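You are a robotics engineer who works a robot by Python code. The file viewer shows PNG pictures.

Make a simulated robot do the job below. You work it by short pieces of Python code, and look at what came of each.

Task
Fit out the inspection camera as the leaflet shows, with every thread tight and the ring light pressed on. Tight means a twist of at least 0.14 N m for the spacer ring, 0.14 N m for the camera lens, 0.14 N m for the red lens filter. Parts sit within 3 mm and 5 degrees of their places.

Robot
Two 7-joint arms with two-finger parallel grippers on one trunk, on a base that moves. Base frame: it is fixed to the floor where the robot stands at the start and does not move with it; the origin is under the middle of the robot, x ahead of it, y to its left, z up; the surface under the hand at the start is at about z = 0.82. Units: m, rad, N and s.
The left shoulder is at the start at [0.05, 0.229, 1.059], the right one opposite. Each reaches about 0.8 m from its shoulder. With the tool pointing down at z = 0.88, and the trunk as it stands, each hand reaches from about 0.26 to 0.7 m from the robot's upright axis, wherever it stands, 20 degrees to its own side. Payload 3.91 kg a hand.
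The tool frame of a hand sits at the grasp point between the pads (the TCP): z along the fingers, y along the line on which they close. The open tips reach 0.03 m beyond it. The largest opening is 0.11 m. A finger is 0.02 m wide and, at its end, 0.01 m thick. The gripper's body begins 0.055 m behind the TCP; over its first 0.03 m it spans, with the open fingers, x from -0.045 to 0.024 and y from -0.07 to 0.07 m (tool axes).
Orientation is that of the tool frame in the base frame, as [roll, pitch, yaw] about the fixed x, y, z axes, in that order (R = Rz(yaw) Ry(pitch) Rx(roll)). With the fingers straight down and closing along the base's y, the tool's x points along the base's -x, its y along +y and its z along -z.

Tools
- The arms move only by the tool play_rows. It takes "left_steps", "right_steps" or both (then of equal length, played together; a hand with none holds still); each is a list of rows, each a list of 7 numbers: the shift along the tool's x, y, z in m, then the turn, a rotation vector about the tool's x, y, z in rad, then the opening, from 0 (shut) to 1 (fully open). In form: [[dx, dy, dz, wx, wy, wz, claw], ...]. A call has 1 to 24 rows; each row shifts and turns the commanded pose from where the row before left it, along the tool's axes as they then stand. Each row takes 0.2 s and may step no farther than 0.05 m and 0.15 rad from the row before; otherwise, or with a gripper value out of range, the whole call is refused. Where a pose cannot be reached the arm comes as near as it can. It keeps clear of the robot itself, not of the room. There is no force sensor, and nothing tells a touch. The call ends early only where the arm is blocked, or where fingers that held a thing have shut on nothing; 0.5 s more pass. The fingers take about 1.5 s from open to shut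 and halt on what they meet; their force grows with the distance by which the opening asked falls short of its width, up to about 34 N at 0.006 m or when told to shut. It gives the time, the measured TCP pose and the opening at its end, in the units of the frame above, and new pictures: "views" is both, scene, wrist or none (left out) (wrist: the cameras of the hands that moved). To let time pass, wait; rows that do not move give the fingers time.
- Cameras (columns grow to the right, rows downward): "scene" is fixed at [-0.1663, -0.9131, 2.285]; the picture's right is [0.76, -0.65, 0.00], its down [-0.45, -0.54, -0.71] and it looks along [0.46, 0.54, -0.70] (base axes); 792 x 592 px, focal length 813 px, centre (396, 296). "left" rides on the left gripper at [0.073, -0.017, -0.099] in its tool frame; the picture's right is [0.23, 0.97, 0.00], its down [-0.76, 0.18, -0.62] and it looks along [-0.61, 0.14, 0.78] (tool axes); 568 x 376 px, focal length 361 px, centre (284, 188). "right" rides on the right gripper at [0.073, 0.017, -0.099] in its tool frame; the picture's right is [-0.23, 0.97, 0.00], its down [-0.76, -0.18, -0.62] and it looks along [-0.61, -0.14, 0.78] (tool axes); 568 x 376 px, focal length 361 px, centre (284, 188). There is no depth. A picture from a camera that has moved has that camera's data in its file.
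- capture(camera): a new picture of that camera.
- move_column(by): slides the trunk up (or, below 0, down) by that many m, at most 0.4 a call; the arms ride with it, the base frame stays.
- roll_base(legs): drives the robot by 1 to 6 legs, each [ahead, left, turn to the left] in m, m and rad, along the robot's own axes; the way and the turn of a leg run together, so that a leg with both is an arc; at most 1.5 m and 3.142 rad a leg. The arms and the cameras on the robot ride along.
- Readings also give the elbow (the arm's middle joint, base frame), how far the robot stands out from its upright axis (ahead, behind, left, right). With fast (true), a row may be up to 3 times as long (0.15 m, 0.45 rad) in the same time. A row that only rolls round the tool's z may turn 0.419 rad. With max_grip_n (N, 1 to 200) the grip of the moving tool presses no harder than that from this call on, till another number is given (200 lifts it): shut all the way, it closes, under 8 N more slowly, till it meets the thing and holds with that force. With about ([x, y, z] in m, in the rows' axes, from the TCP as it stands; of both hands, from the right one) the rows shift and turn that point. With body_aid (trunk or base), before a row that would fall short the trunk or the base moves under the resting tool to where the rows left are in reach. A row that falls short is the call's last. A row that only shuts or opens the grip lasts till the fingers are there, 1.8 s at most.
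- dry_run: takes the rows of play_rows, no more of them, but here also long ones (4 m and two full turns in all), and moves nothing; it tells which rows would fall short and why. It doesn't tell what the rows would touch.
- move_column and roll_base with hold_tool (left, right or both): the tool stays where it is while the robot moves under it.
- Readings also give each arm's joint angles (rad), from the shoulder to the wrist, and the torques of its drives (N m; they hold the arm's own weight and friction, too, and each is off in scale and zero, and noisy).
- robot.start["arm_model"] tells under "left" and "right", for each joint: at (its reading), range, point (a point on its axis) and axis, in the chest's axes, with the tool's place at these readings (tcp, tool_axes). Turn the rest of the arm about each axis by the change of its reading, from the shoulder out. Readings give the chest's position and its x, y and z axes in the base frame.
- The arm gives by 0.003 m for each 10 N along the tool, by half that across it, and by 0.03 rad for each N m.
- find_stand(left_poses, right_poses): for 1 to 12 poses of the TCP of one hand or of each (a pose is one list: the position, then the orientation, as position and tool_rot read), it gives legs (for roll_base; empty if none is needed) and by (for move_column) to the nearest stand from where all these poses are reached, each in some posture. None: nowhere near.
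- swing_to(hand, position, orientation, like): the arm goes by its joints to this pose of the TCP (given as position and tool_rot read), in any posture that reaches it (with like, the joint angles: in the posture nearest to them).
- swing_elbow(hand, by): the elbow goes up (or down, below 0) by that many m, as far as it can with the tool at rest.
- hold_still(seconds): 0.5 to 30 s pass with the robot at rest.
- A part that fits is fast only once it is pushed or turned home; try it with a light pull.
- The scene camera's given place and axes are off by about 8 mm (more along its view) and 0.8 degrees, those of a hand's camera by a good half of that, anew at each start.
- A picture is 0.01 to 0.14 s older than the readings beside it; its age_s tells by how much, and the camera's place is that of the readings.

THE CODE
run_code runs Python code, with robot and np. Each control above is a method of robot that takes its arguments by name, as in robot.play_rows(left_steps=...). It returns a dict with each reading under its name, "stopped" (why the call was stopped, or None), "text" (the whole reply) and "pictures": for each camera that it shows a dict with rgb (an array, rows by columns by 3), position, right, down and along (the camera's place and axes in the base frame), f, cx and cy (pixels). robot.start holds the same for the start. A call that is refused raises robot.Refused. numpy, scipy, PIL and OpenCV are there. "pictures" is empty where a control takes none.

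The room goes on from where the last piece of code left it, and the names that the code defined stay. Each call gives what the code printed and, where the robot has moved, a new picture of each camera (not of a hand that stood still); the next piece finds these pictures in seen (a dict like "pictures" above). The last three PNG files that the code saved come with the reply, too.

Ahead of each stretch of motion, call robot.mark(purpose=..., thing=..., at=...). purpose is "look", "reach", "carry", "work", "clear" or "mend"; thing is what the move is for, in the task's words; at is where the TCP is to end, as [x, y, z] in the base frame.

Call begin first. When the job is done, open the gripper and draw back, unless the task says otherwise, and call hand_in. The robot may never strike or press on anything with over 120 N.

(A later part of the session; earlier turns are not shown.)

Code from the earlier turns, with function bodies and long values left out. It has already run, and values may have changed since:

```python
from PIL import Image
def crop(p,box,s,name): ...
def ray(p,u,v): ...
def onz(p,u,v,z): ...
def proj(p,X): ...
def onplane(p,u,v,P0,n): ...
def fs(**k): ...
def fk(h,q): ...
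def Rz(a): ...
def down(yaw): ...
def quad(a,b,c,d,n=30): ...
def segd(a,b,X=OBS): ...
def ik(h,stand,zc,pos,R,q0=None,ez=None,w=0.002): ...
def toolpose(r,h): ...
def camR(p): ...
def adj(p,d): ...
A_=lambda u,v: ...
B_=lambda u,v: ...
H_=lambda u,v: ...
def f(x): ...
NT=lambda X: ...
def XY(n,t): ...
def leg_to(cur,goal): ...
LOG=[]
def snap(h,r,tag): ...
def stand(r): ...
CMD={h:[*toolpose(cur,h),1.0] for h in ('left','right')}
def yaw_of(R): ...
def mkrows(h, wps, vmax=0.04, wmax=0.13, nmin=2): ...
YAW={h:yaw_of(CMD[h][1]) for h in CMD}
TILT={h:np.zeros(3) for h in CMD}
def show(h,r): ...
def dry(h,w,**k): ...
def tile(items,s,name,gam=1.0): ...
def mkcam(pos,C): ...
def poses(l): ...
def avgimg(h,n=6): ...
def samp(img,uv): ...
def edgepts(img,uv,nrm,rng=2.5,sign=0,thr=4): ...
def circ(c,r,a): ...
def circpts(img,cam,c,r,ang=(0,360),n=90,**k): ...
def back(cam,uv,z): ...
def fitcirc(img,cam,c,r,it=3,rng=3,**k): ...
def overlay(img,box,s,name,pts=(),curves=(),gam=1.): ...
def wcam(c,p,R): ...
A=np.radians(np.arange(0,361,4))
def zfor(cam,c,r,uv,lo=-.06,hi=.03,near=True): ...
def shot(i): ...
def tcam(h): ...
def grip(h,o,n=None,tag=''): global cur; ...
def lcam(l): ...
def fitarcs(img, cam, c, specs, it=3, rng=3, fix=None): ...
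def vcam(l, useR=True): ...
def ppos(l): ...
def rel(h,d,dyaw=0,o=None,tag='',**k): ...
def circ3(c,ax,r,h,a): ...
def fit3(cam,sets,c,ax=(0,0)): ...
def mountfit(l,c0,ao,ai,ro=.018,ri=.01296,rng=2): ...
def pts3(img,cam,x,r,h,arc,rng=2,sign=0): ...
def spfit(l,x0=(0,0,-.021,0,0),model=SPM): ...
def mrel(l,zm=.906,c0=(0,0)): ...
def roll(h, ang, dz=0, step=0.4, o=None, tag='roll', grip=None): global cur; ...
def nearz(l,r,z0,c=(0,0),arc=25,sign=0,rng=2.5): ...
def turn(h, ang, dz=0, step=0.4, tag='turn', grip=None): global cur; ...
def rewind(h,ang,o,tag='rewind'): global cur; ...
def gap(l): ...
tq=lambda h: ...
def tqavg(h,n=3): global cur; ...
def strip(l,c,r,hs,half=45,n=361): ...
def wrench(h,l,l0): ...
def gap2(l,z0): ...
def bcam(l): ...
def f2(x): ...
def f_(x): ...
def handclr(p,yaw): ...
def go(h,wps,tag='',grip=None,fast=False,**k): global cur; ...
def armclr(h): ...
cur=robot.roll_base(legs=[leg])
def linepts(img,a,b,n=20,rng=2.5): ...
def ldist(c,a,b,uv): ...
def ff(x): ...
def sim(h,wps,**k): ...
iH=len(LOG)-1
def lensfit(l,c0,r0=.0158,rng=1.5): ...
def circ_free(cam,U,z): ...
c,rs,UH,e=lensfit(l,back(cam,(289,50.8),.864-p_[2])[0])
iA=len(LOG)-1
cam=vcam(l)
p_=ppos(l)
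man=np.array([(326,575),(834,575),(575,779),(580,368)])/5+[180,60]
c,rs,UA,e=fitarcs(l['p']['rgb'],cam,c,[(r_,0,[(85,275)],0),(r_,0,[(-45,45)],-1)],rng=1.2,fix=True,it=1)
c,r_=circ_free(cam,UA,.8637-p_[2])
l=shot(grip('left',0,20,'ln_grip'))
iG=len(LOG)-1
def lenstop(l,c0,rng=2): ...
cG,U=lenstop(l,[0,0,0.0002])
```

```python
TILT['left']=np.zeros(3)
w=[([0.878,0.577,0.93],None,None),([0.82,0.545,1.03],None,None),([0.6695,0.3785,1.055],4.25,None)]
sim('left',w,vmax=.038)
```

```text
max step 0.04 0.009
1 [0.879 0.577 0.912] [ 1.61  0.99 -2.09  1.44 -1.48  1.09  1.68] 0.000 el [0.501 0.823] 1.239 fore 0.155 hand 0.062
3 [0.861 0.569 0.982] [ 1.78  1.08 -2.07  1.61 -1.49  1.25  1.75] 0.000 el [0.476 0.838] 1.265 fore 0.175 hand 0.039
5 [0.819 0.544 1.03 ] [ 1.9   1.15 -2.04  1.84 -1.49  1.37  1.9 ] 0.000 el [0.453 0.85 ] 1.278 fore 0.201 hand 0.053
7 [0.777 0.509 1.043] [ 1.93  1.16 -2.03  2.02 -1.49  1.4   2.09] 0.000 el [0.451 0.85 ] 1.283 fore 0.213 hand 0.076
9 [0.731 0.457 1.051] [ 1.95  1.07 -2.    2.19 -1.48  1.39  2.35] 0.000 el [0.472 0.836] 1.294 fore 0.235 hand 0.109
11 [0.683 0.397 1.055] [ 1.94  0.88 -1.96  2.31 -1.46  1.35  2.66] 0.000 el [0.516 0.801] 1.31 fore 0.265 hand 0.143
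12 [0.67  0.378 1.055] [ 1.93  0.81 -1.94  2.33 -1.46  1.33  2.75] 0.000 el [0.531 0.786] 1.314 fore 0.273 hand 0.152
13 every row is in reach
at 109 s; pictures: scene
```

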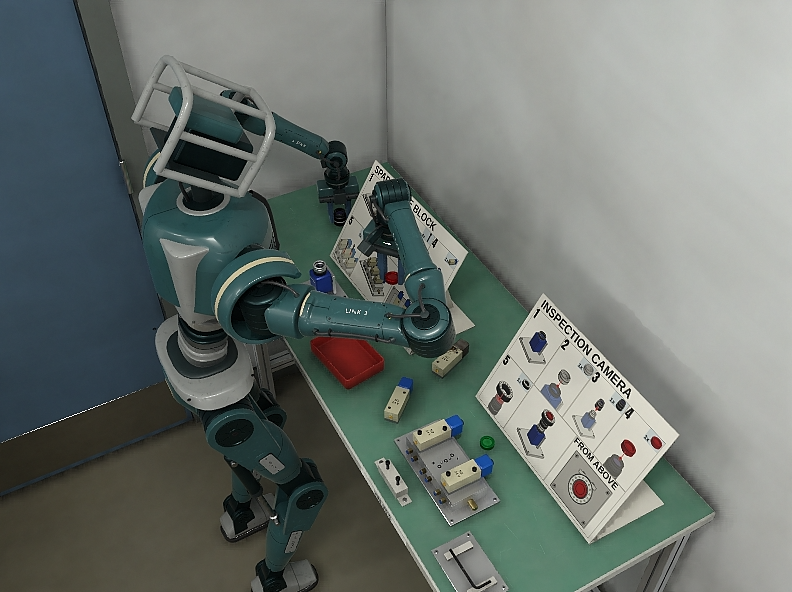

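```python
robot.mark(purpose='carry',thing='camera lens',at=[0.6695,0.3785,0.965])
l=shot(go('left',w,'ln_cm',vmax=.038)); armclr('left')
cam=vcam(l); p_=ppos(l)
c,r_,uv,e=fitcirc(l['p']['rgb'],cam,np.array([.6695,.3785,.920])-p_,.016,sign=-1,rng=4); print(c*1e3,c+p_,r_,e,len(uv)); cs=cam['position']+(c-cam['position'])*.01595/r_; print(cs*1e3,cs+p_)
cG,U=lenstop(l,[0,0,0.0002])
overlay(l['p']['rgb'],(180,0,400,240),5,'a.png',U+[uv],[proj(vcam(l),circ(cG+[0,0,dz],r_,A)) for dz,r_ in ((-.04,.0185),)],.5)
```

```text
t 111.6 pos [0.6696 0.3793 1.0562] d(mm) [0.1 0.8 1.2] drot [-0.    -0.005  0.004] w 0.0357 stop None
   q [1.958, 0.801, -1.957, 2.327, -1.447, 1.319, 2.756] tq [9.88, 0.2, 4.79, 0.19, 0.25, 0.09, 0.16] el [0.6728, 0.6682, 1.3196] zc 1.2398
   log 53
forearm axis clr 0.275 elbow nt [0.531 0.783]
[  -1.0819   -1.9419 -136.1208] [0.6691 0.3764 0.92  ] 0.015922581839524205 0.07473593091373437 61
[  -1.1051   -2.0634 -136.5053] [0.6691 0.3763 0.9196]
lens top [ 0.16 -0.21  0.08] [0.6703 0.3781 1.0562]
at 112 s; pictures: scene, left, a.png
```

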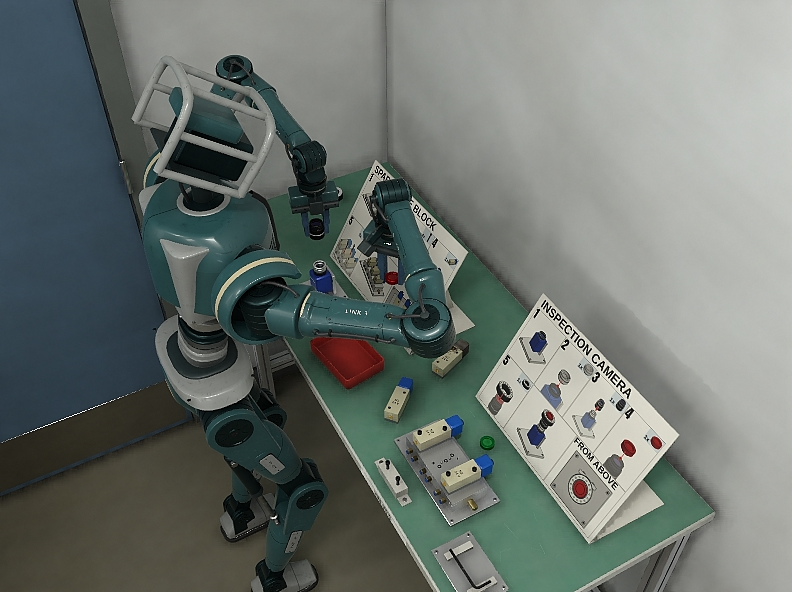

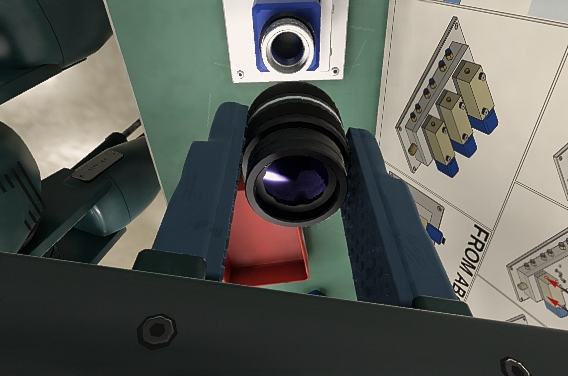

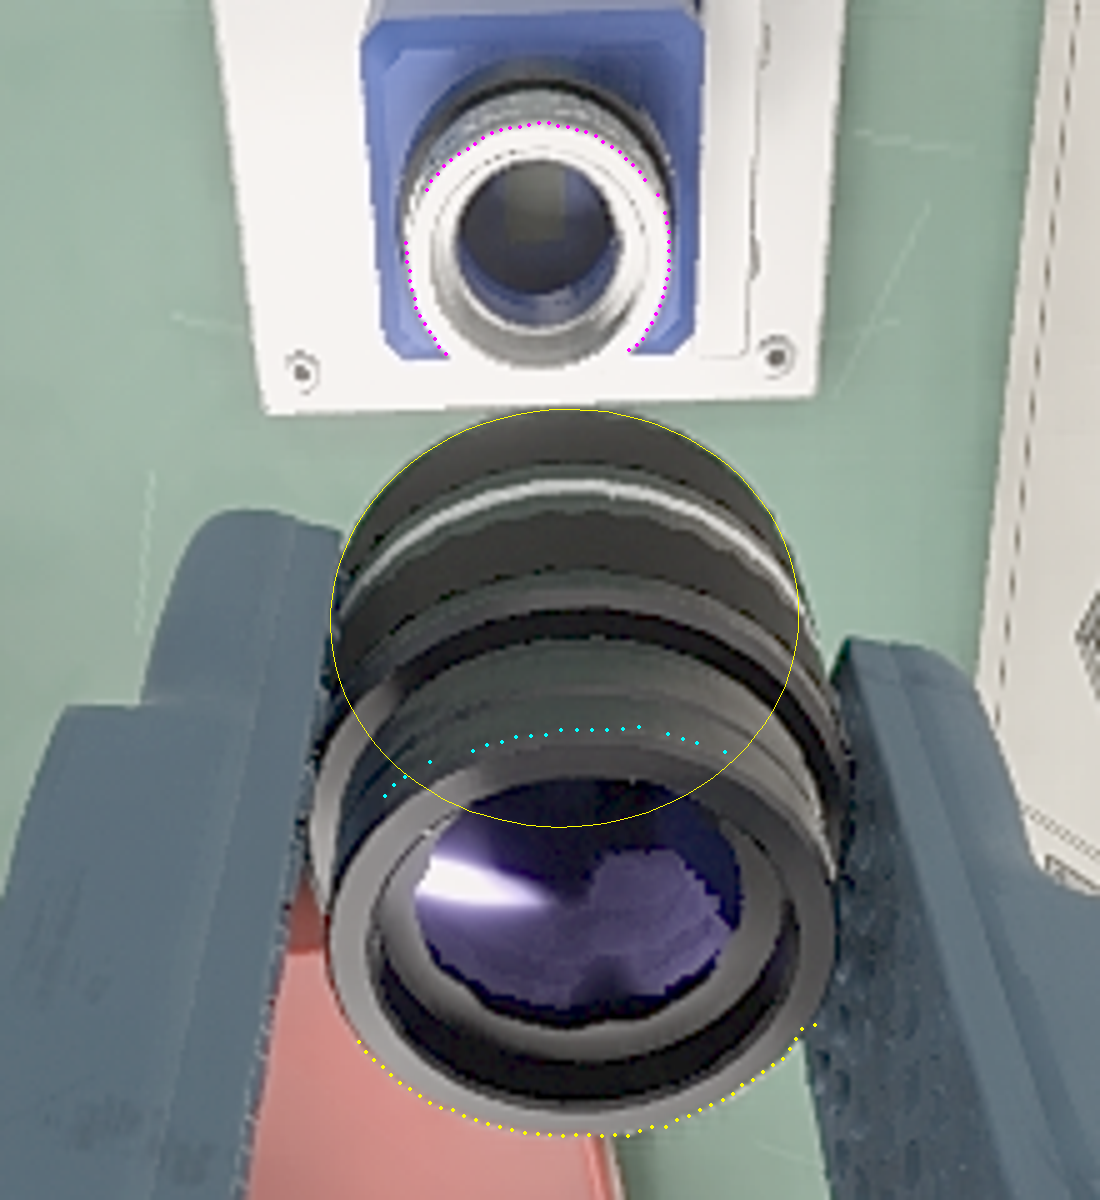

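```python
TILT['left']=np.array([0,0.003,0])
l=rel('left',[-1.1,-1.5,-83.5],tag='ln_near',vmax=.025)
def tiltof(l):
    pc,Rc,pf,Rf=poses(l); return [(-R[:2,2]*1e3).round(1) for R in (Rc,Rf,l['R'])]
def stackrel(l,specs,c0=(0,0),rng=3):
    cam=vcam(l); p_=ppos(l); Us=[]
    for r_,z,arc,sg in specs:
        c,rs,U,e=fitarcs(l['p']['rgb'],cam,[*c0,z-p_[2]],[(r_,0,[(-arc,arc)],sg)],rng=rng,fix=True); print(r_,z,(c*1e3).round(2),len(U[0]),round(e,3)); Us+=U
    return Us
print(ppos(l),tiltof(l))
Us=stackrel(l,[(.01595,.920,40,-1),(.016,.9062,55,-1),(.018,.9051,70,-1)])
c,rs,U,e=fitarcs(l['p']['rgb'],vcam(l),[0,0,-.04],[(.0185,0,[(-55,55)],1)],rng=2,fix=True); print('lens bottom',c*1e3)
overlay(l['p']['rgb'],(215,0,375,140),8,'a.png',Us+U,[],.5)
```

```text
t 113.0 pos [0.6681 0.378  0.9715] d(mm) [-0.3  1.   0. ] drot [-0.006 -0.001  0.001] w 0.0357 stop None
   q [1.775, 0.749, -2.096, 2.29, -1.712, 1.18, 2.826] tq [10.1, 0.54, 4.98, 1.38, 0.1, 0.15, 0.22] el [0.6896, 0.655, 1.2804] zc 1.2388
   log 54
[0.6691 0.3779 0.9716] [array([1.7, 4. ]), array([3.3, 3.7]), array([2.1, 5.6])]
0.01595 0.92 [  0.84  -0.89 -51.63] 25 0.047
0.016 0.9062 [  0.93  -0.9  -65.43] 36 0.069
0.018 0.9051 [  0.92  -0.88 -66.53] 29 0.036
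lens bottom [  0.902    0.2071 -40.    ]
at 113 s; pictures: scene, left, a.png
```

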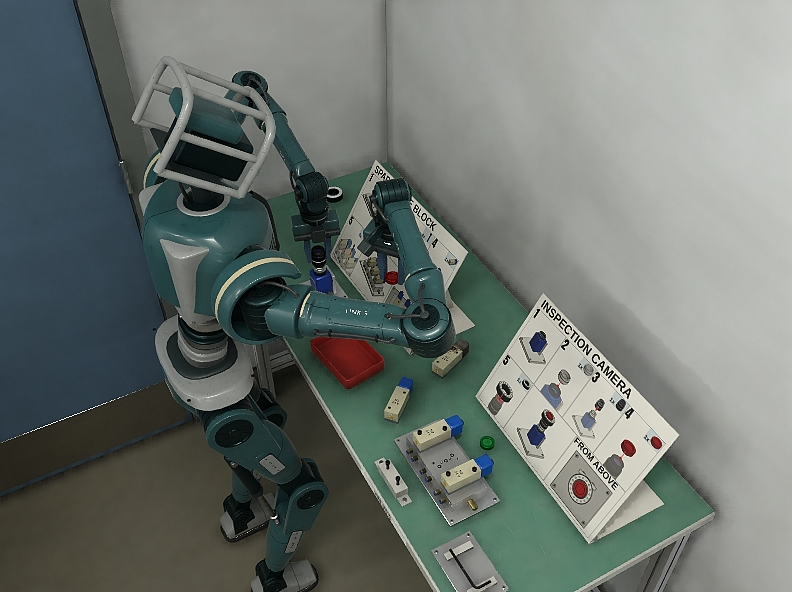

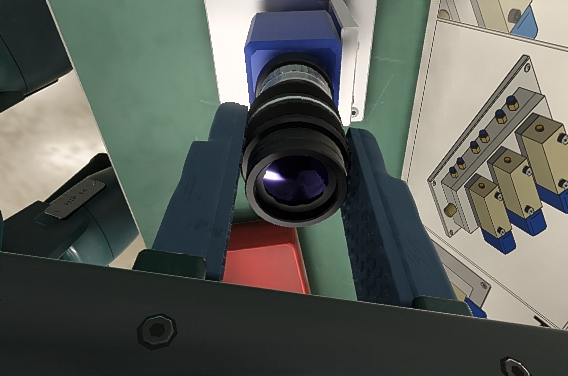

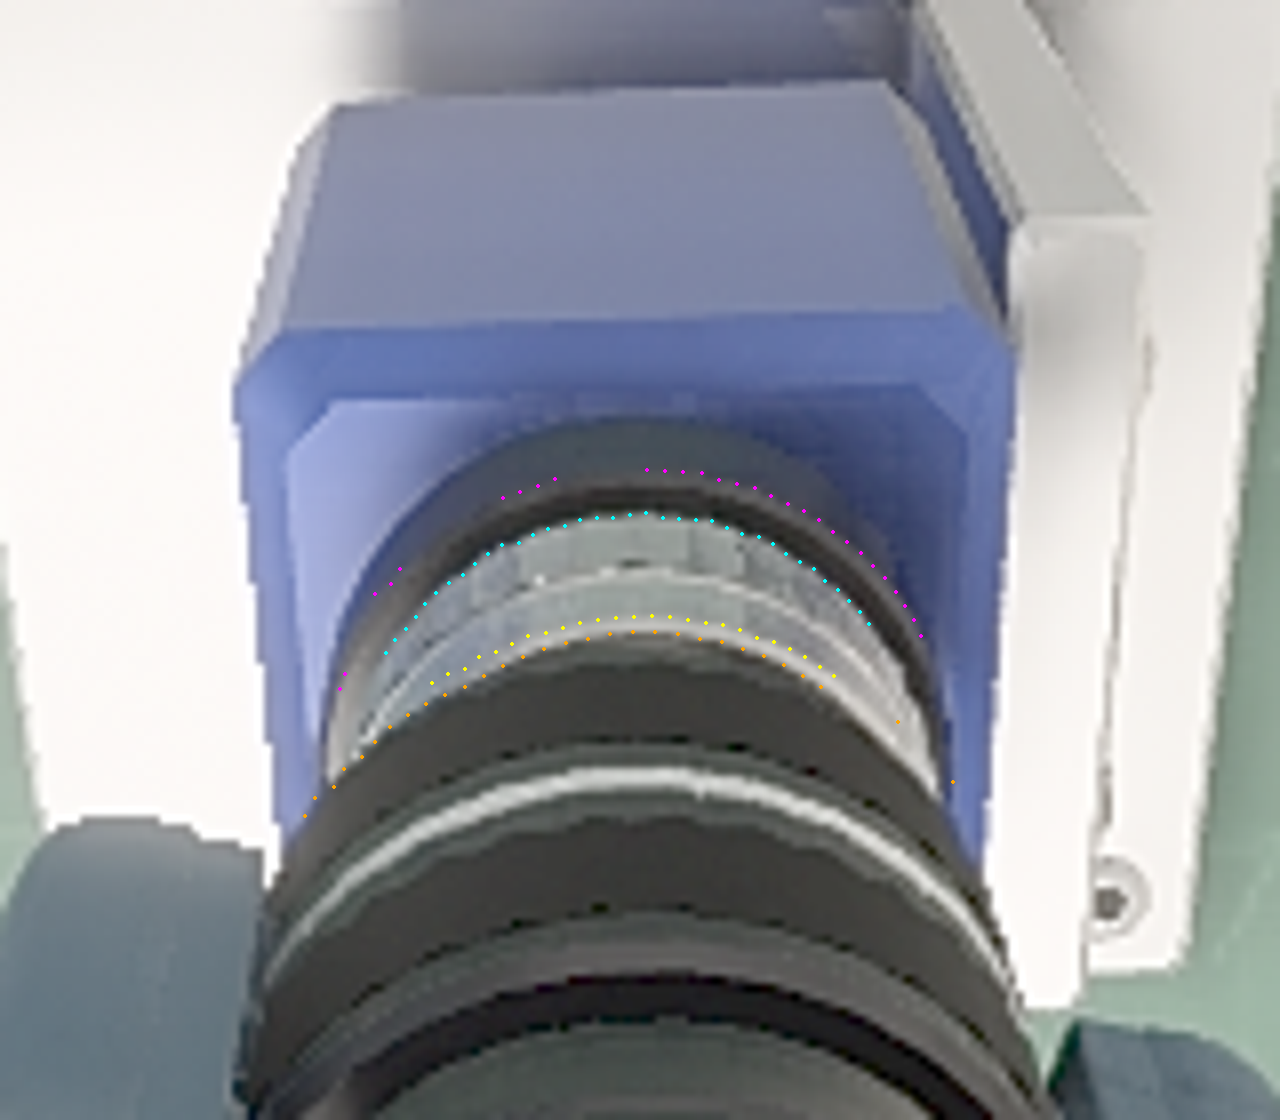

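```python
lA=LOG[iA]; cA,_=lenstop(lA,[.0006,.0013,-.0037],rng=1.2)
hb=nearz(lA,.0185,cA[2]-.0405,c=cA[:2],sign=1)-cA[2]; print('barrel bottom h',hb)
cT,_=lenstop(l,[0,0,.0002]); cb,rs,U,e=fitarcs(l['p']['rgb'],vcam(l),[0,0,cT[2]+hb],[(.0185,0,[(-55,55)],1)],rng=2,fix=True); print('lens bottom',cb*1e3)
cbA,_,_,_=fitarcs(lA['p']['rgb'],vcam(lA),cA+[0,0,hb],[(.0185,0,[(-55,55)],1)],rng=2,fix=True); print('check upright',(cbA-cA)*1e3)
```

```text
lens top [ 0.59  1.52 -3.55] [0.8816 0.5769 0.8647]
barrel bottom h -0.04007485025135967
lens top [0.16 0.08 0.47] [0.6692 0.378  0.9721]
lens bottom [ -0.0417  -0.0953 -39.6014]
check upright [  0.0777  -0.042  -40.0749]
at 113 s; pictures: none, as the robot has not moved
```

```python
cam=vcam(l); p_=ppos(l)
X=back(cam,np.array([(333,402),(917,385),(288,450),(966,432)])/8+[215,0],.898-p_[2]); print(X*1e3)
d=(X[1]-X[0]+X[3]-X[2]); d/=np.linalg.norm(d); print(d,[round(float((X[i]+X[i+1])/2@d*1e3),2) for i in (0,2)],'arcs',np.array([.9,-.9,0])@d)
for L_,c_ in ((lA,cA),(LOG[iG],lenstop(LOG[iG],[0,0,.0002])[0]),(LOG[53],cG),(l,cT)):
    out=[]
    for h_,sg,arc in ((-.0278,-1,55),(-.0258,1,55),(hb,1,42)):
        cb,rs,U,e=fitarcs(L_['p']['rgb'],vcam(L_),c_+[0,0,h_],[(.0185,0,[(-arc,arc)],sg)],rng=2,fix=True,it=4); out.append((cb[:2]*1e3).round(2))
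    print((c_*1e3).round(2),out)
```

```text
[[-10.784   21.6651 -73.6282]
 [ 20.3174  15.1546 -73.6282]
 [-13.9194  19.7473 -73.6282]
 [ 22.5373  12.031  -73.6282]]
[ 0.9785 -0.2061  0.    ] [0.87, 0.94] arcs 1.0661443338096048
lens top [ 0.25 -0.12  0.31] [0.882  0.5768 0.8646]
[ 0.59  1.52 -3.55] [array([0.64, 1.48]), array([0.6, 1.4]), array([0.72, 1.48])]
[ 0.25 -0.12  0.31] [array([ 0.3 , -0.15]), array([ 0.29, -0.2 ]), array([ 0.39, -0.07])]
[ 0.16 -0.21  0.08] [array([ 0.24, -0.19]), array([ 0.25, -0.24]), array([ 0.23, -0.04])]
[0.16 0.08 0.47] [array([ 0.14, -0.12]), array([ 0.13, -0.16]), array([1.07, 0.36])]
at 113 s; pictures: none, as the robot has not moved
```

```python
p=CMD['left'][0]; lfree=l
l=shot(go('left',[(p+[.0007,-.0007,-.003],None,None),(p+[.0007,-.0007,-.0082],None,None)],'ln_in',vmax=.003))
print(ppos(l),tiltof(l),wrench('left',l,lfree))
Us=stackrel(l,[(.016,.9062,45,-1),(.018,.9051,62,-1)])
cT,U=lenstop(l,[0,0,.0004])
def band(l,c_):
    return np.mean([fitarcs(l['p']['rgb'],vcam(l),c_+[0,0,h_],[(.0185,0,[(-55,55)],sg)],rng=2,fix=True,it=4)[0][:2] for h_,sg in ((-.0278,-1),(-.0258,1))],0)*1e3
print('band',band(l,cT))
overlay(l['p']['rgb'],(215,0,375,140),8,'a.png',Us,[],.5)
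```

```text
t 114.2 pos [0.6697 0.3779 0.9663] d(mm) [0.6 1.6 3. ] drot [-0.004  0.001  0.005] w 0.0357 stop None
   q [1.761, 0.744, -2.1, 2.278, -1.726, 1.175, 2.826] tq [8.78, 0.25, 4.7, 0.07, -0.49, -0.5, 0.12] el [0.6937, 0.6565, 1.2724] zc 1.2377
   log 55
[0.6696 0.3775 0.9663] [array([2.1, 4.8]), array([1.6, 2.6]), array([3.6, 3.8])] [ 2.9 -3.9 -7.7]
0.016 0.9062 [ -0.04  -0.53 -60.12] 30 0.03
0.018 0.9051 [  0.45  -0.76 -61.22] 22 0.127
lens top [0.11 0.22 0.35] [0.6697 0.3777 0.9667]
band [ 0.1511 -0.0043]
at 114 s; pictures: scene, left, a.png
```

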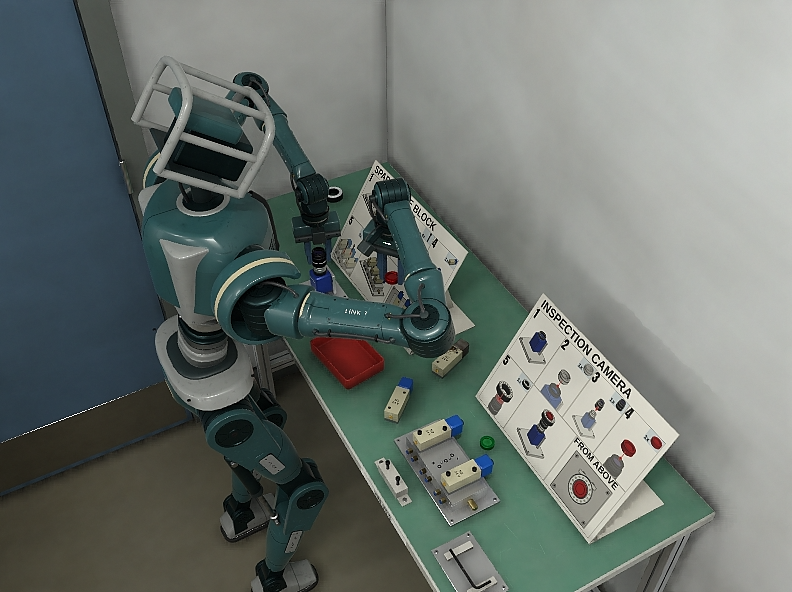

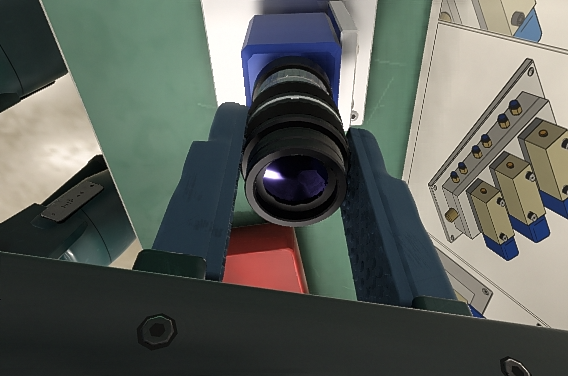

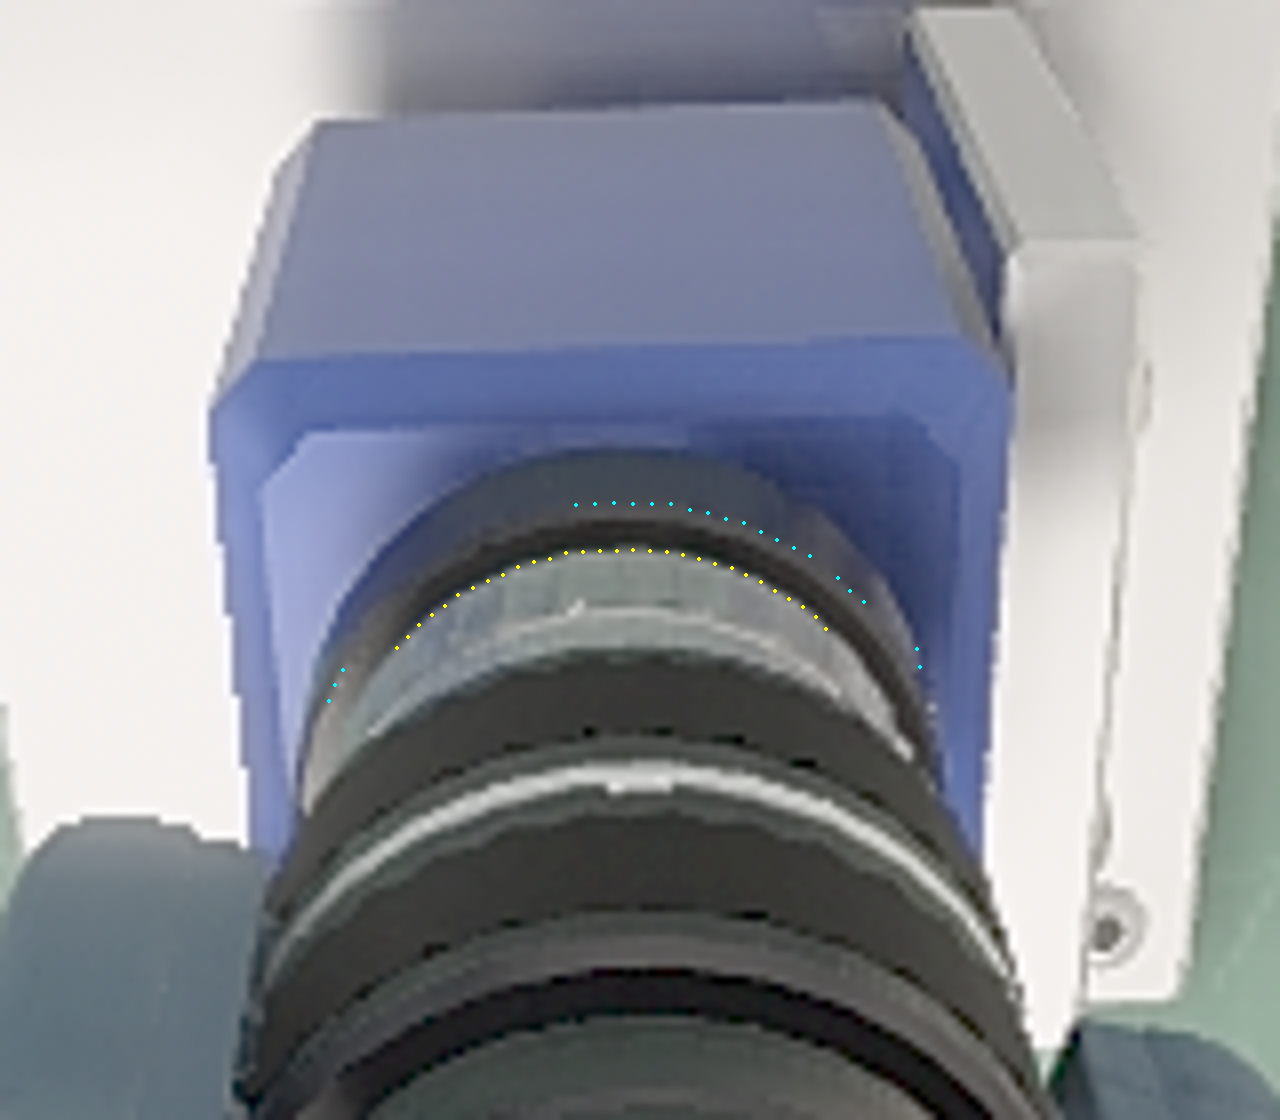

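```python
robot.mark(purpose='work',thing='camera lens',at=[0.6695,0.377,0.962])
def lgap(l):
    p_=ppos(l); a=nearz(l,.016,.9062-p_[2],sign=-1,rng=3); b=np.nanmean([nearz(l,.0185,LB-.001,sign=-1,rng=2.5),nearz(l,.0185,LB+.001,sign=1,rng=2.5)])
    print('collar %.2f band %.2f dist %.2f'%(a*1e3,b*1e3,(b-a)*1e3),p_,'F',wrench('left',l,lfree)); return (b-a)*1e3
LB=-.0265
lgap(l)
l=roll('left',1.6,step=.27); lgap(l)
Us=stackrel(l,[(.016,.9062,45,-1)]); cT,U=lenstop(l,[0,0,.0004]); print('band',band(l,cT),tiltof(l))
overlay(l['p']['rgb'],(215,0,375,140),8,'a.png',Us,[],.5)
```

```text
collar -58.70 band -26.45 dist 32.25 [0.6696 0.3775 0.9663] F [ 2.9 -3.9 -7.7]
t 115.8 pos [0.6695 0.3784 0.966 ] d(mm) [0.4 2.1 2.7] drot [0.005 0.003 0.01 ] w 0.0357 stop None
   q [1.831, 0.705, -2.176, 2.274, -1.695, 1.119, 1.241] tq [9.04, -0.31, 5.66, -0.43, -0.5, -1.23, 0.1] el [0.6923, 0.6433, 1.289] zc 1.2374
   log 56
collar -58.11 band -26.31 dist 31.80 [0.6693 0.3781 0.9658] F [ 4.1 -7.8 -8.9]
0.016 0.9062 [ -0.54   0.13 -59.59] 30 0.04
lens top [-0.15 -0.03 -0.11] [0.6692 0.378  0.9657]
band [-0.2502  0.0362] [array([ 6. , -7.3]), array([ 4.7, -5.5]), array([ 6.4, -5.1])]
at 116 s; pictures: scene, left, a.png
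```

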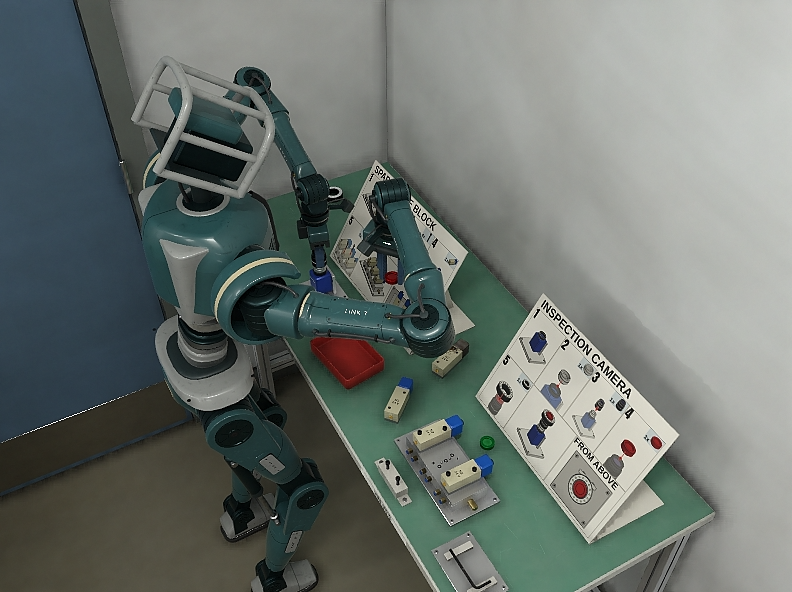

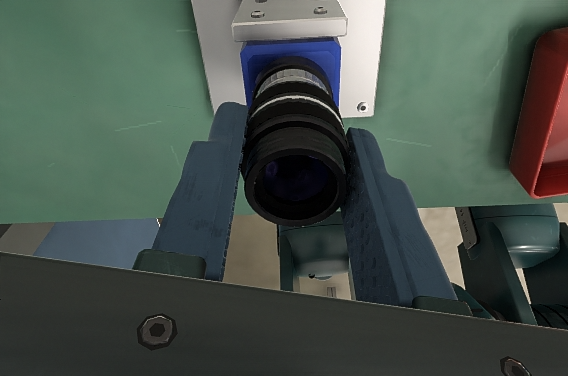

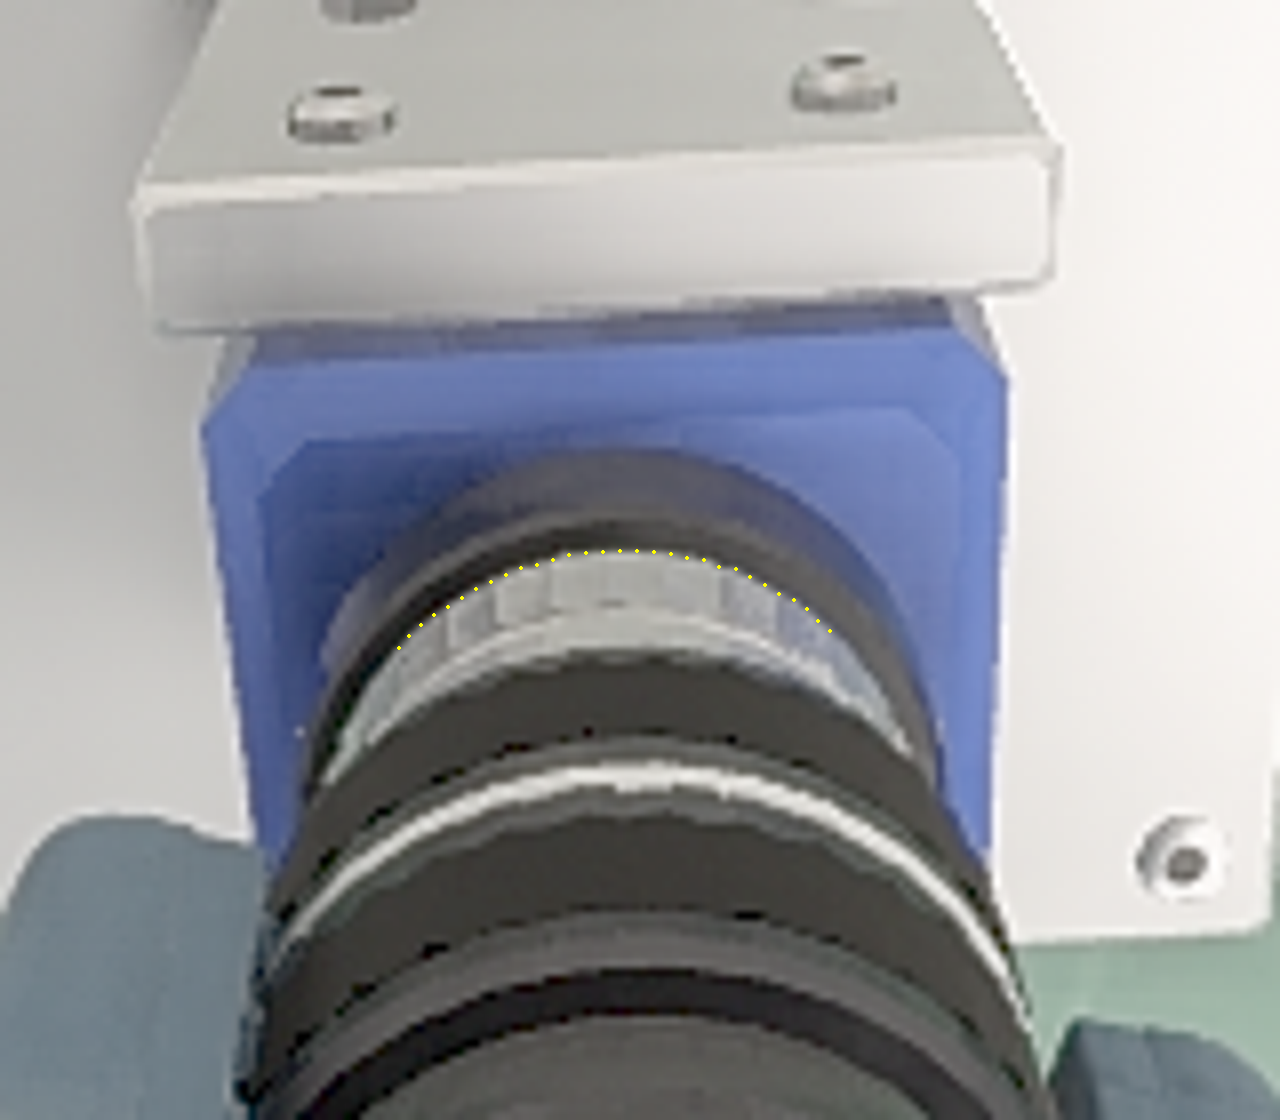

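```python
def turn(h,ang,dz=0,step=.4,tag='turn',grip=None,dxy=(0,0)):
    global cur
    p,R,cl=CMD[h]; a0=np.sign(ang)*min(.14,abs(ang)); n=int(np.ceil(abs(ang-a0)/step-1e-9))
    d=np.array([dxy[0],dxy[1],-dz])*1e-3
    rows=[[*map(float,R.T@d),0,0,float(a0),cl]]+[[0,0,0,0,0,float((ang-a0)/n),cl] for _ in range(n)]
    kw={h+'_steps':rows}
    if grip: kw['max_grip_n']=grip
    cur=robot.play_rows(**kw)
    if cur['stopped']:
        print(cur['text']); CMD[h]=[*toolpose(cur,h),cl]; yy=yaw_of(CMD[h][1]); YAW[h]=yy+2*np.pi*np.round((YAW[h]-ang/2-yy)/2/np.pi); raise RuntimeError('stopped')
    CMD[h]=[p+d,R@Rz(ang),cl]; YAW[h]-=ang
    show(h,cur); i=snap(h,cur,tag); LOG[i]['cmd']=(CMD[h][0].copy(),CMD[h][1].copy()); print('   log',i); return shot(i)
l=turn('left',2.0,dxy=(-.2,.8)); lgap(l)
l=turn('left',2.1); lgap(l); armclr('left')
tile([(LOG[-2]['p'],(225,30,365,150)),(LOG[-1]['p'],(225,30,365,150))],5,'a.png',.5)
```

```text
t 117.3 pos [0.6703 0.3779 0.966 ] d(mm) [1.4 0.8 2.7] drot [ 0.005 -0.002  0.007] w 0.0357 stop None
   q [1.857, 0.689, -2.204, 2.276, -1.691, 1.094, -0.754] tq [8.4, -1.81, 5.56, 0.9, -0.02, -1.05, 0.15] el [0.6931, 0.6409, 1.2978] zc 1.2367
   log 57
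collar -57.62 band -25.95 dist 31.68 [0.6703 0.3785 0.9652] F [  0.5 -10.6  -9.9]
t 118.9 pos [0.67   0.3774 0.9657] d(mm) [1.1 0.3 2.4] drot [ 0.003 -0.006  0.001] w 0.0357 stop None
   q [1.887, 0.667, -2.25, 2.278, -1.691, 1.054, -2.845] tq [8.94, -0.74, 4.78, 1.13, 0.19, -0.28, 0.08] el [0.6942, 0.636, 1.3074] zc 1.2409
   log 58
collar -57.96 band -26.32 dist 31.64 [0.6697 0.3776 0.9658] F [ 0.2 -4.7 -6.4]
forearm axis clr 0.227 elbow nt [0.561 0.755]
at 119 s; pictures: scene, left, a.png
```

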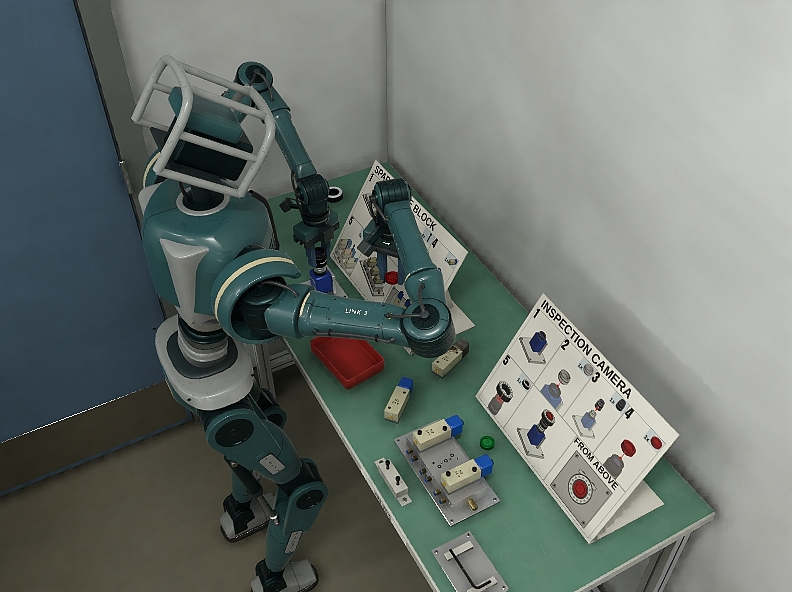

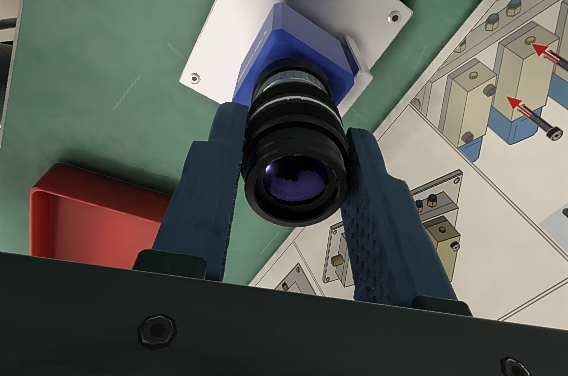

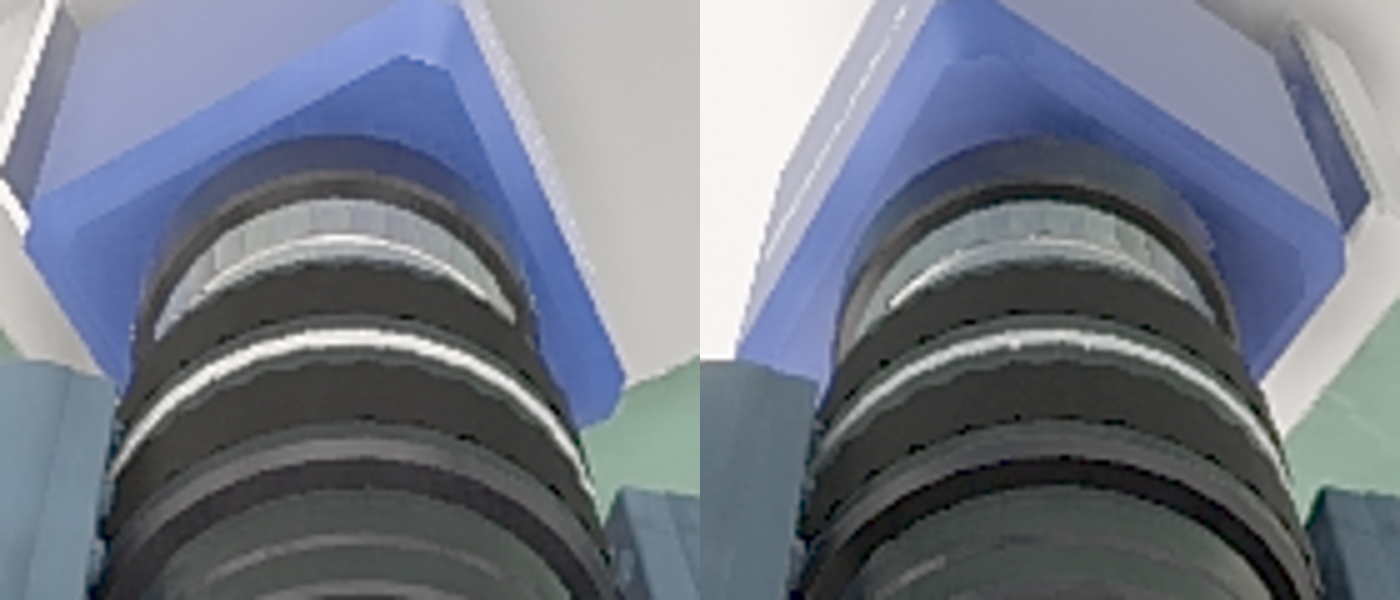

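```python
l=rewind('left',5.7,.047); LB=-.024; lgap(l); lfree=l
cT,U=lenstop(l,[0,0,.0025],rng=3); print('band',band(l,cT),tiltof(l)); Us=stackrel(l,[(.016,.9062,45,-1)])
overlay(l['p']['rgb'],(180,30,400,250),5,'a.png',U+Us,[],.5)
```

```text
t 122.6 pos [0.6697 0.378  0.9638] d(mm) [0.8 0.9 0.5] drot [-0.004 -0.002  0.005] w 0.0466 stop None
   q [1.604, 0.792, -1.939, 2.278, -1.78, 1.293, 2.808] tq [9.19, 0.7, 5.24, 1.45, 0.12, 0.18, 0.17] el [0.6844, 0.6639, 1.242] zc 1.2395
   log 59
collar -57.21 band -25.54 dist 31.67 [0.6695 0.3776 0.964 ] F [-0.3 -1.  -1.3]
lens top [-0.18  0.73  2.06] [0.6694 0.3783 0.9661]
band [-0.1563  0.4418] [array([1.3, 3.2]), array([2.1, 2.4]), array([1.2, 3.9])]
0.016 0.9062 [ -0.28  -0.18 -57.8 ] 30 0.04
at 123 s; pictures: scene, left, a.png
```

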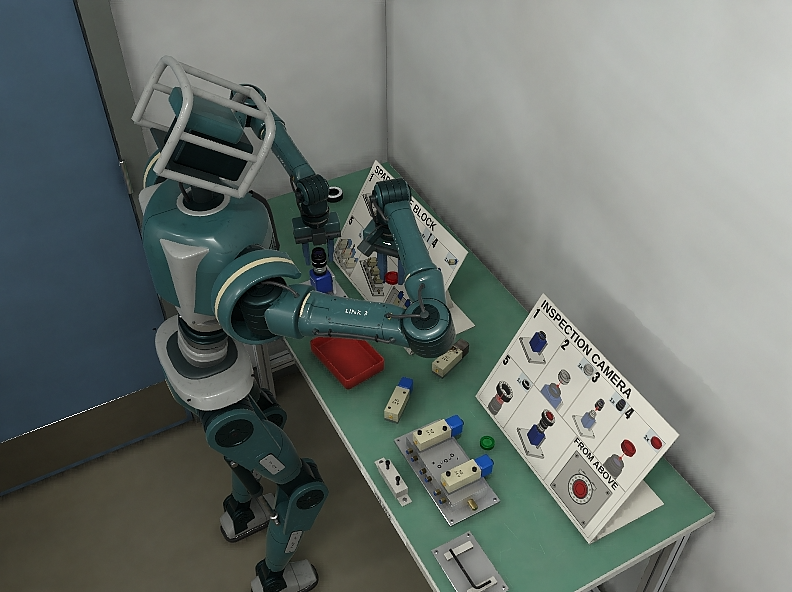

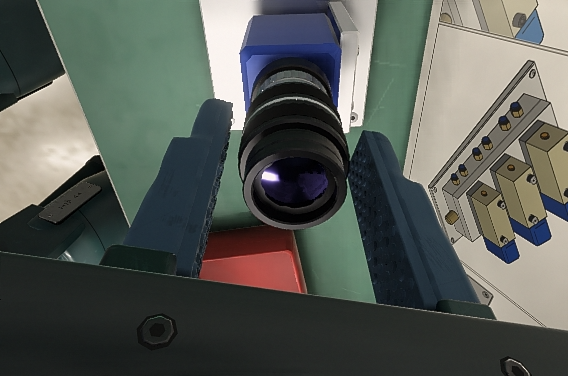

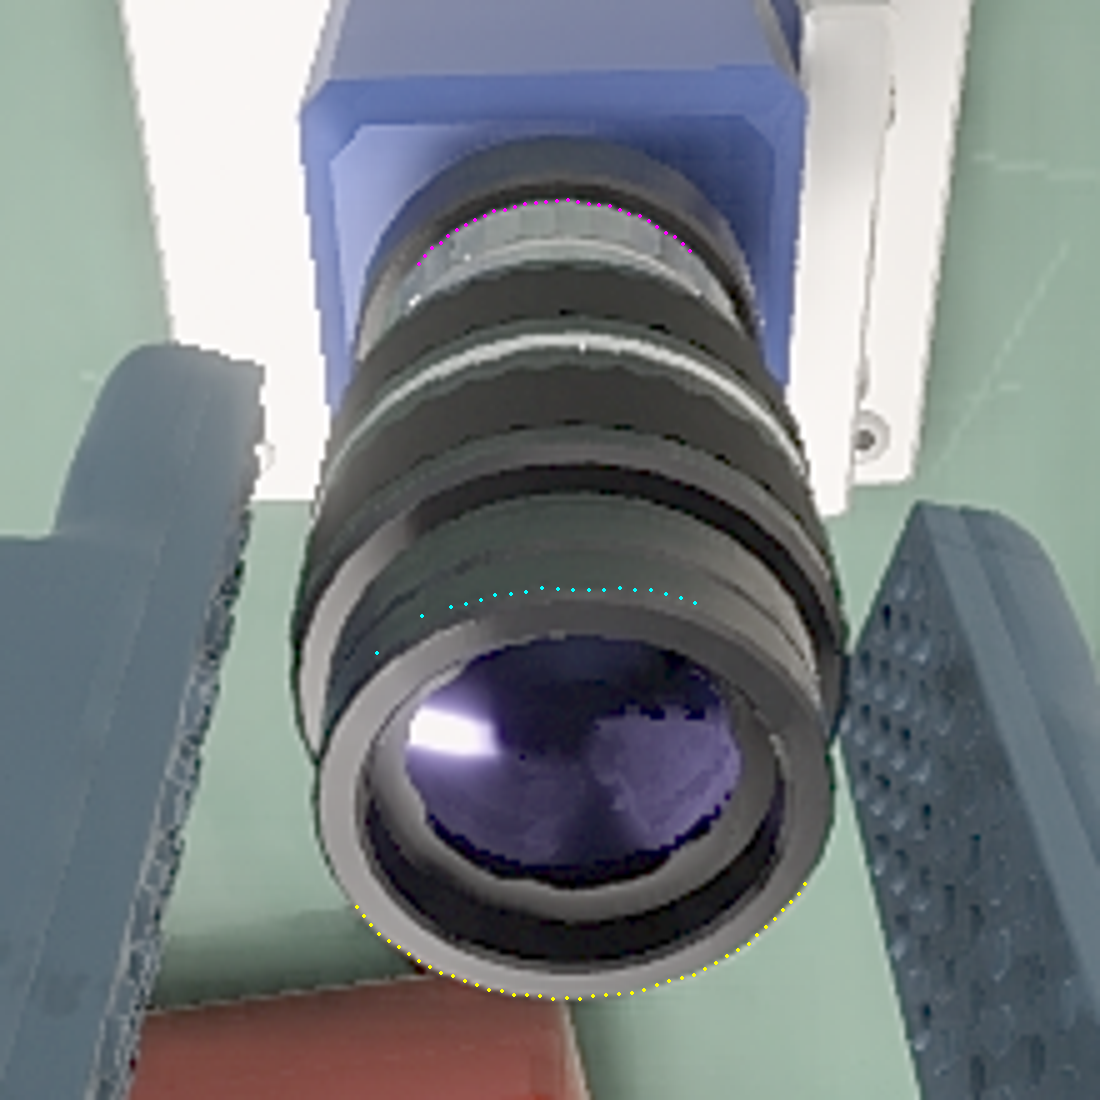

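```python
LB=-.025
dist=[]
for s_ in range(3):
    grip('left',0,20,'regrip')
    l=turn('left',5.7,dz=.75,dxy=(-.2,.4) if s_==0 else (0,0)); lgap(l)
    l=rewind('left',5.7,.047); dist.append(lgap(l))
    if s_==0 and dist[0]>31.3: break
print(dist)
```

```text
t 123.5 pos [0.6694 0.3782 0.9637] d(mm) [0.5 1.1 0.4] drot [-0.001  0.002  0.002] w 0.0361 stop None
   q [1.621, 0.785, -1.963, 2.272, -1.775, 1.276, 2.808] tq [10.11, -0.41, 5.52, 0.66, -0.1, -0.04, 0.14] el [0.6829, 0.6624, 1.244] zc 1.2403
   log 60
t 126.9 pos [0.669  0.3783 0.964 ] d(mm) [0.3 0.8 1.5] drot [-0.    -0.002 -0.001] w 0.036 stop None
   q [1.883, 0.667, -2.251, 2.278, -1.698, 1.049, -2.845] tq [9.69, -0.71, 5.11, 1.5, 0.56, -0.31, 0.08] el [0.696, 0.639, 1.3083] zc 1.2381
   log 61
collar -55.98 band -25.11 dist 30.88 [0.6695 0.3776 0.9635] F [-0.2 -1.8 -0.8]
t 130.8 pos [0.669  0.3781 0.9639] d(mm) [0.3 0.6 1.4] drot [-0.002 -0.003  0.003] w 0.0471 stop None
   q [1.618, 0.789, -1.955, 2.278, -1.78, 1.283, 2.812] tq [9.64, 0.99, 5.38, 1.73, 0.12, 0.16, 0.22] el [0.6873, 0.6669, 1.244] zc 1.2381
   log 62
collar -56.50 band -25.52 dist 30.98 [0.6694 0.3777 0.963 ] F [-0.6  1.6  2.5]
t 131.8 pos [0.6688 0.3783 0.9639] d(mm) [0.1 0.8 1.4] drot [0.002 0.001 0.005] w 0.036 stop None
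   q [1.618, 0.787, -1.955, 2.274, -1.773, 1.285, 2.81] tq [9.75, -0.02, 5.14, 1.0, 0.2, 0.22, 0.1] el [0.6873, 0.6669, 1.244] zc 1.2381
   log 63
t 135.3 pos [0.6702 0.3765 0.9615] d(mm) [ 1.5 -1.  -0.3] drot [-0.002 -0.004  0.001] w 0.0359 stop None
   q [1.834, 0.695, -2.206, 2.274, -1.719, 1.087, -2.854] tq [10.56, 0.18, 5.3, 0.89, 0.12, 0.08, 0.15] el [0.6939, 0.6405, 1.2947] zc 1.2397
   log 64
collar -55.11 band -24.94 dist 30.17 [0.6697 0.3775 0.9617] F [1.6 0.3 1.6]
t 139.0 pos [0.67   0.3762 0.9618] d(mm) [ 1.3 -1.3  0. ] drot [-0.001 -0.002  0.007] w 0.0466 stop None
   q [1.532, 0.808, -1.866, 2.276, -1.803, 1.342, 2.8] tq [9.57, 0.2, 4.59, 2.03, 0.13, 0.17, 0.18] el [0.6866, 0.6677, 1.2268] zc 1.2382
   log 65
collar -55.79 band -25.65 dist 30.14 [0.6698 0.3765 0.9622] F [-1.6  0.6  0.9]
t 139.8 pos [0.6697 0.3762 0.9617] d(mm) [ 1.  -1.3 -0.1] drot [-0.001 -0.002  0.009] w 0.0362 stop None
   q [1.532, 0.808, -1.866, 2.276, -1.805, 1.342, 2.801] tq [9.51, 1.6, 5.35, 1.74, 0.01, 0.13, 0.2] el [0.6866, 0.6677, 1.2268] zc 1.2382
   log 66
t 143.4 pos [0.6702 0.3761 0.961 ] d(mm) [ 1.5 -1.4 -0. ] drot [-0.003 -0.006  0.01 ] w 0.0362 stop None
   q [1.843, 0.686, -2.215, 2.274, -1.717, 1.079, -2.84] tq [10.0, -0.86, 4.63, 1.13, 0.46, 0.06, 0.1] el [0.6964, 0.6387, 1.2967] zc 1.2403
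   log 67
collar -55.50 band -26.09 dist 29.42 [0.6704 0.3765 0.9616] F [ 0.7 -1.2 -1.5]
t 147.2 pos [0.6703 0.3766 0.9611] d(mm) [ 1.6 -0.9  0.1] drot [-0.002 -0.003  0.006] w 0.047 stop None
   q [1.536, 0.808, -1.873, 2.276, -1.805, 1.339, 2.8] tq [9.14, 1.15, 4.91, 1.71, 0.15, 0.15, 0.18] el [0.6823, 0.67, 1.2259] zc 1.2394
   log 68
collar -54.51 band -25.16 dist 29.35 [0.67   0.3773 0.9618] F [-0.8  2.1  1.1]
[np.float64(30.980186989574147), np.float64(30.13812788751203), np.float64(29.347697442559557)]
at 147 s; pictures: scene
```

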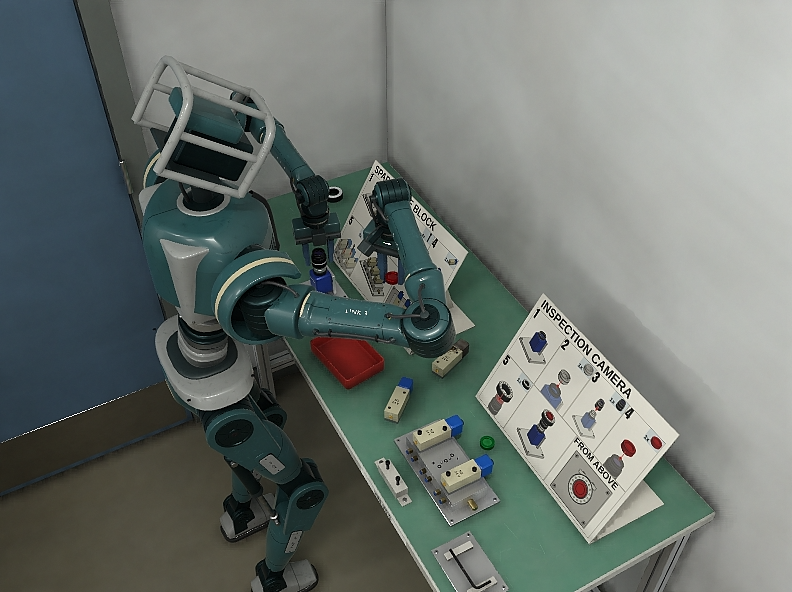

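```python
i0=grip('left',0,22,'regrip'); shot(i0)
for k in range(3):
    l=turn('left',1.4,dz=.15); lgap(l)
    if tq('left')<-0.02: break
rows=[]
for L_ in LOG[i0:]:
    cT,_=lenstop(L_,[0,0,.002],rng=3)
    a,s1=strip(L_,cT,.0185,np.linspace(-.012,-.04,90),half=70,n=700)
    cam=vcam(L_); a0=np.arctan2(cam['position'][1],cam['position'][0]); a=a0+np.linspace(0,2*np.pi,700)
    s2_=np.stack([samp(L_['p']['rgb'],proj(cam,circ(cT+[0,0,-.0045],r_,a))) for r_ in np.linspace(.008,.014,90)])
    rows.append(np.hstack([s1,s2_]))
Image.fromarray((255*np.clip(np.vstack(rows)/160,0,1)**.55).astype(np.uint8)).save('a.png')
```

```text
t 148.1 pos [0.67   0.3767 0.9611] d(mm) [ 1.3 -0.8  0.1] drot [-0.002 -0.003  0.008] w 0.0357 stop None
   q [1.536, 0.808, -1.873, 2.276, -1.805, 1.339, 2.803] tq [9.62, 1.16, 5.25, 1.82, 0.12, 0.05, 0.2] el [0.6823, 0.67, 1.2259] zc 1.2393
   log 69
t 149.5 pos [0.6689 0.3775 0.9615] d(mm) [ 0.2 -0.   0.6] drot [ 0.001 -0.     0.003] w 0.0357 stop None
   q [1.623, 0.782, -1.979, 2.271, -1.784, 1.265, 1.412] tq [10.39, 0.84, 5.91, 0.94, -0.08, -0.19, 0.08] el [0.6875, 0.663, 1.2469] zc 1.2416
   log 70
collar -53.75 band -24.84 dist 28.91 [0.6688 0.3777 0.9614] F [1.8 0.1 2.2]
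t 151.0 pos [0.6706 0.3773 0.962 ] d(mm) [ 1.9 -0.2  1.3] drot [ 0.001 -0.004  0.016] w 0.0358 stop None
   q [1.695, 0.756, -2.047, 2.272, -1.759, 1.218, 0.037] tq [9.47, 0.61, 4.86, 1.32, 0.2, 0.02, -0.06] el [0.6913, 0.656, 1.2618] zc 1.2395
   log 71
collar -56.52 band -25.05 dist 31.48 [0.6704 0.3773 0.9619] F [ 0.3  0.7 -0.1]
lens top [0.09 0.06 1.76] [0.6699 0.3774 0.9636]
lens top [-0.23 -0.06  1.5 ] [0.6686 0.3776 0.9629]
lens top [-0.05  1.99  1.13] [0.6704 0.3793 0.963 ]
at 151 s; pictures: scene, left, a.png
```

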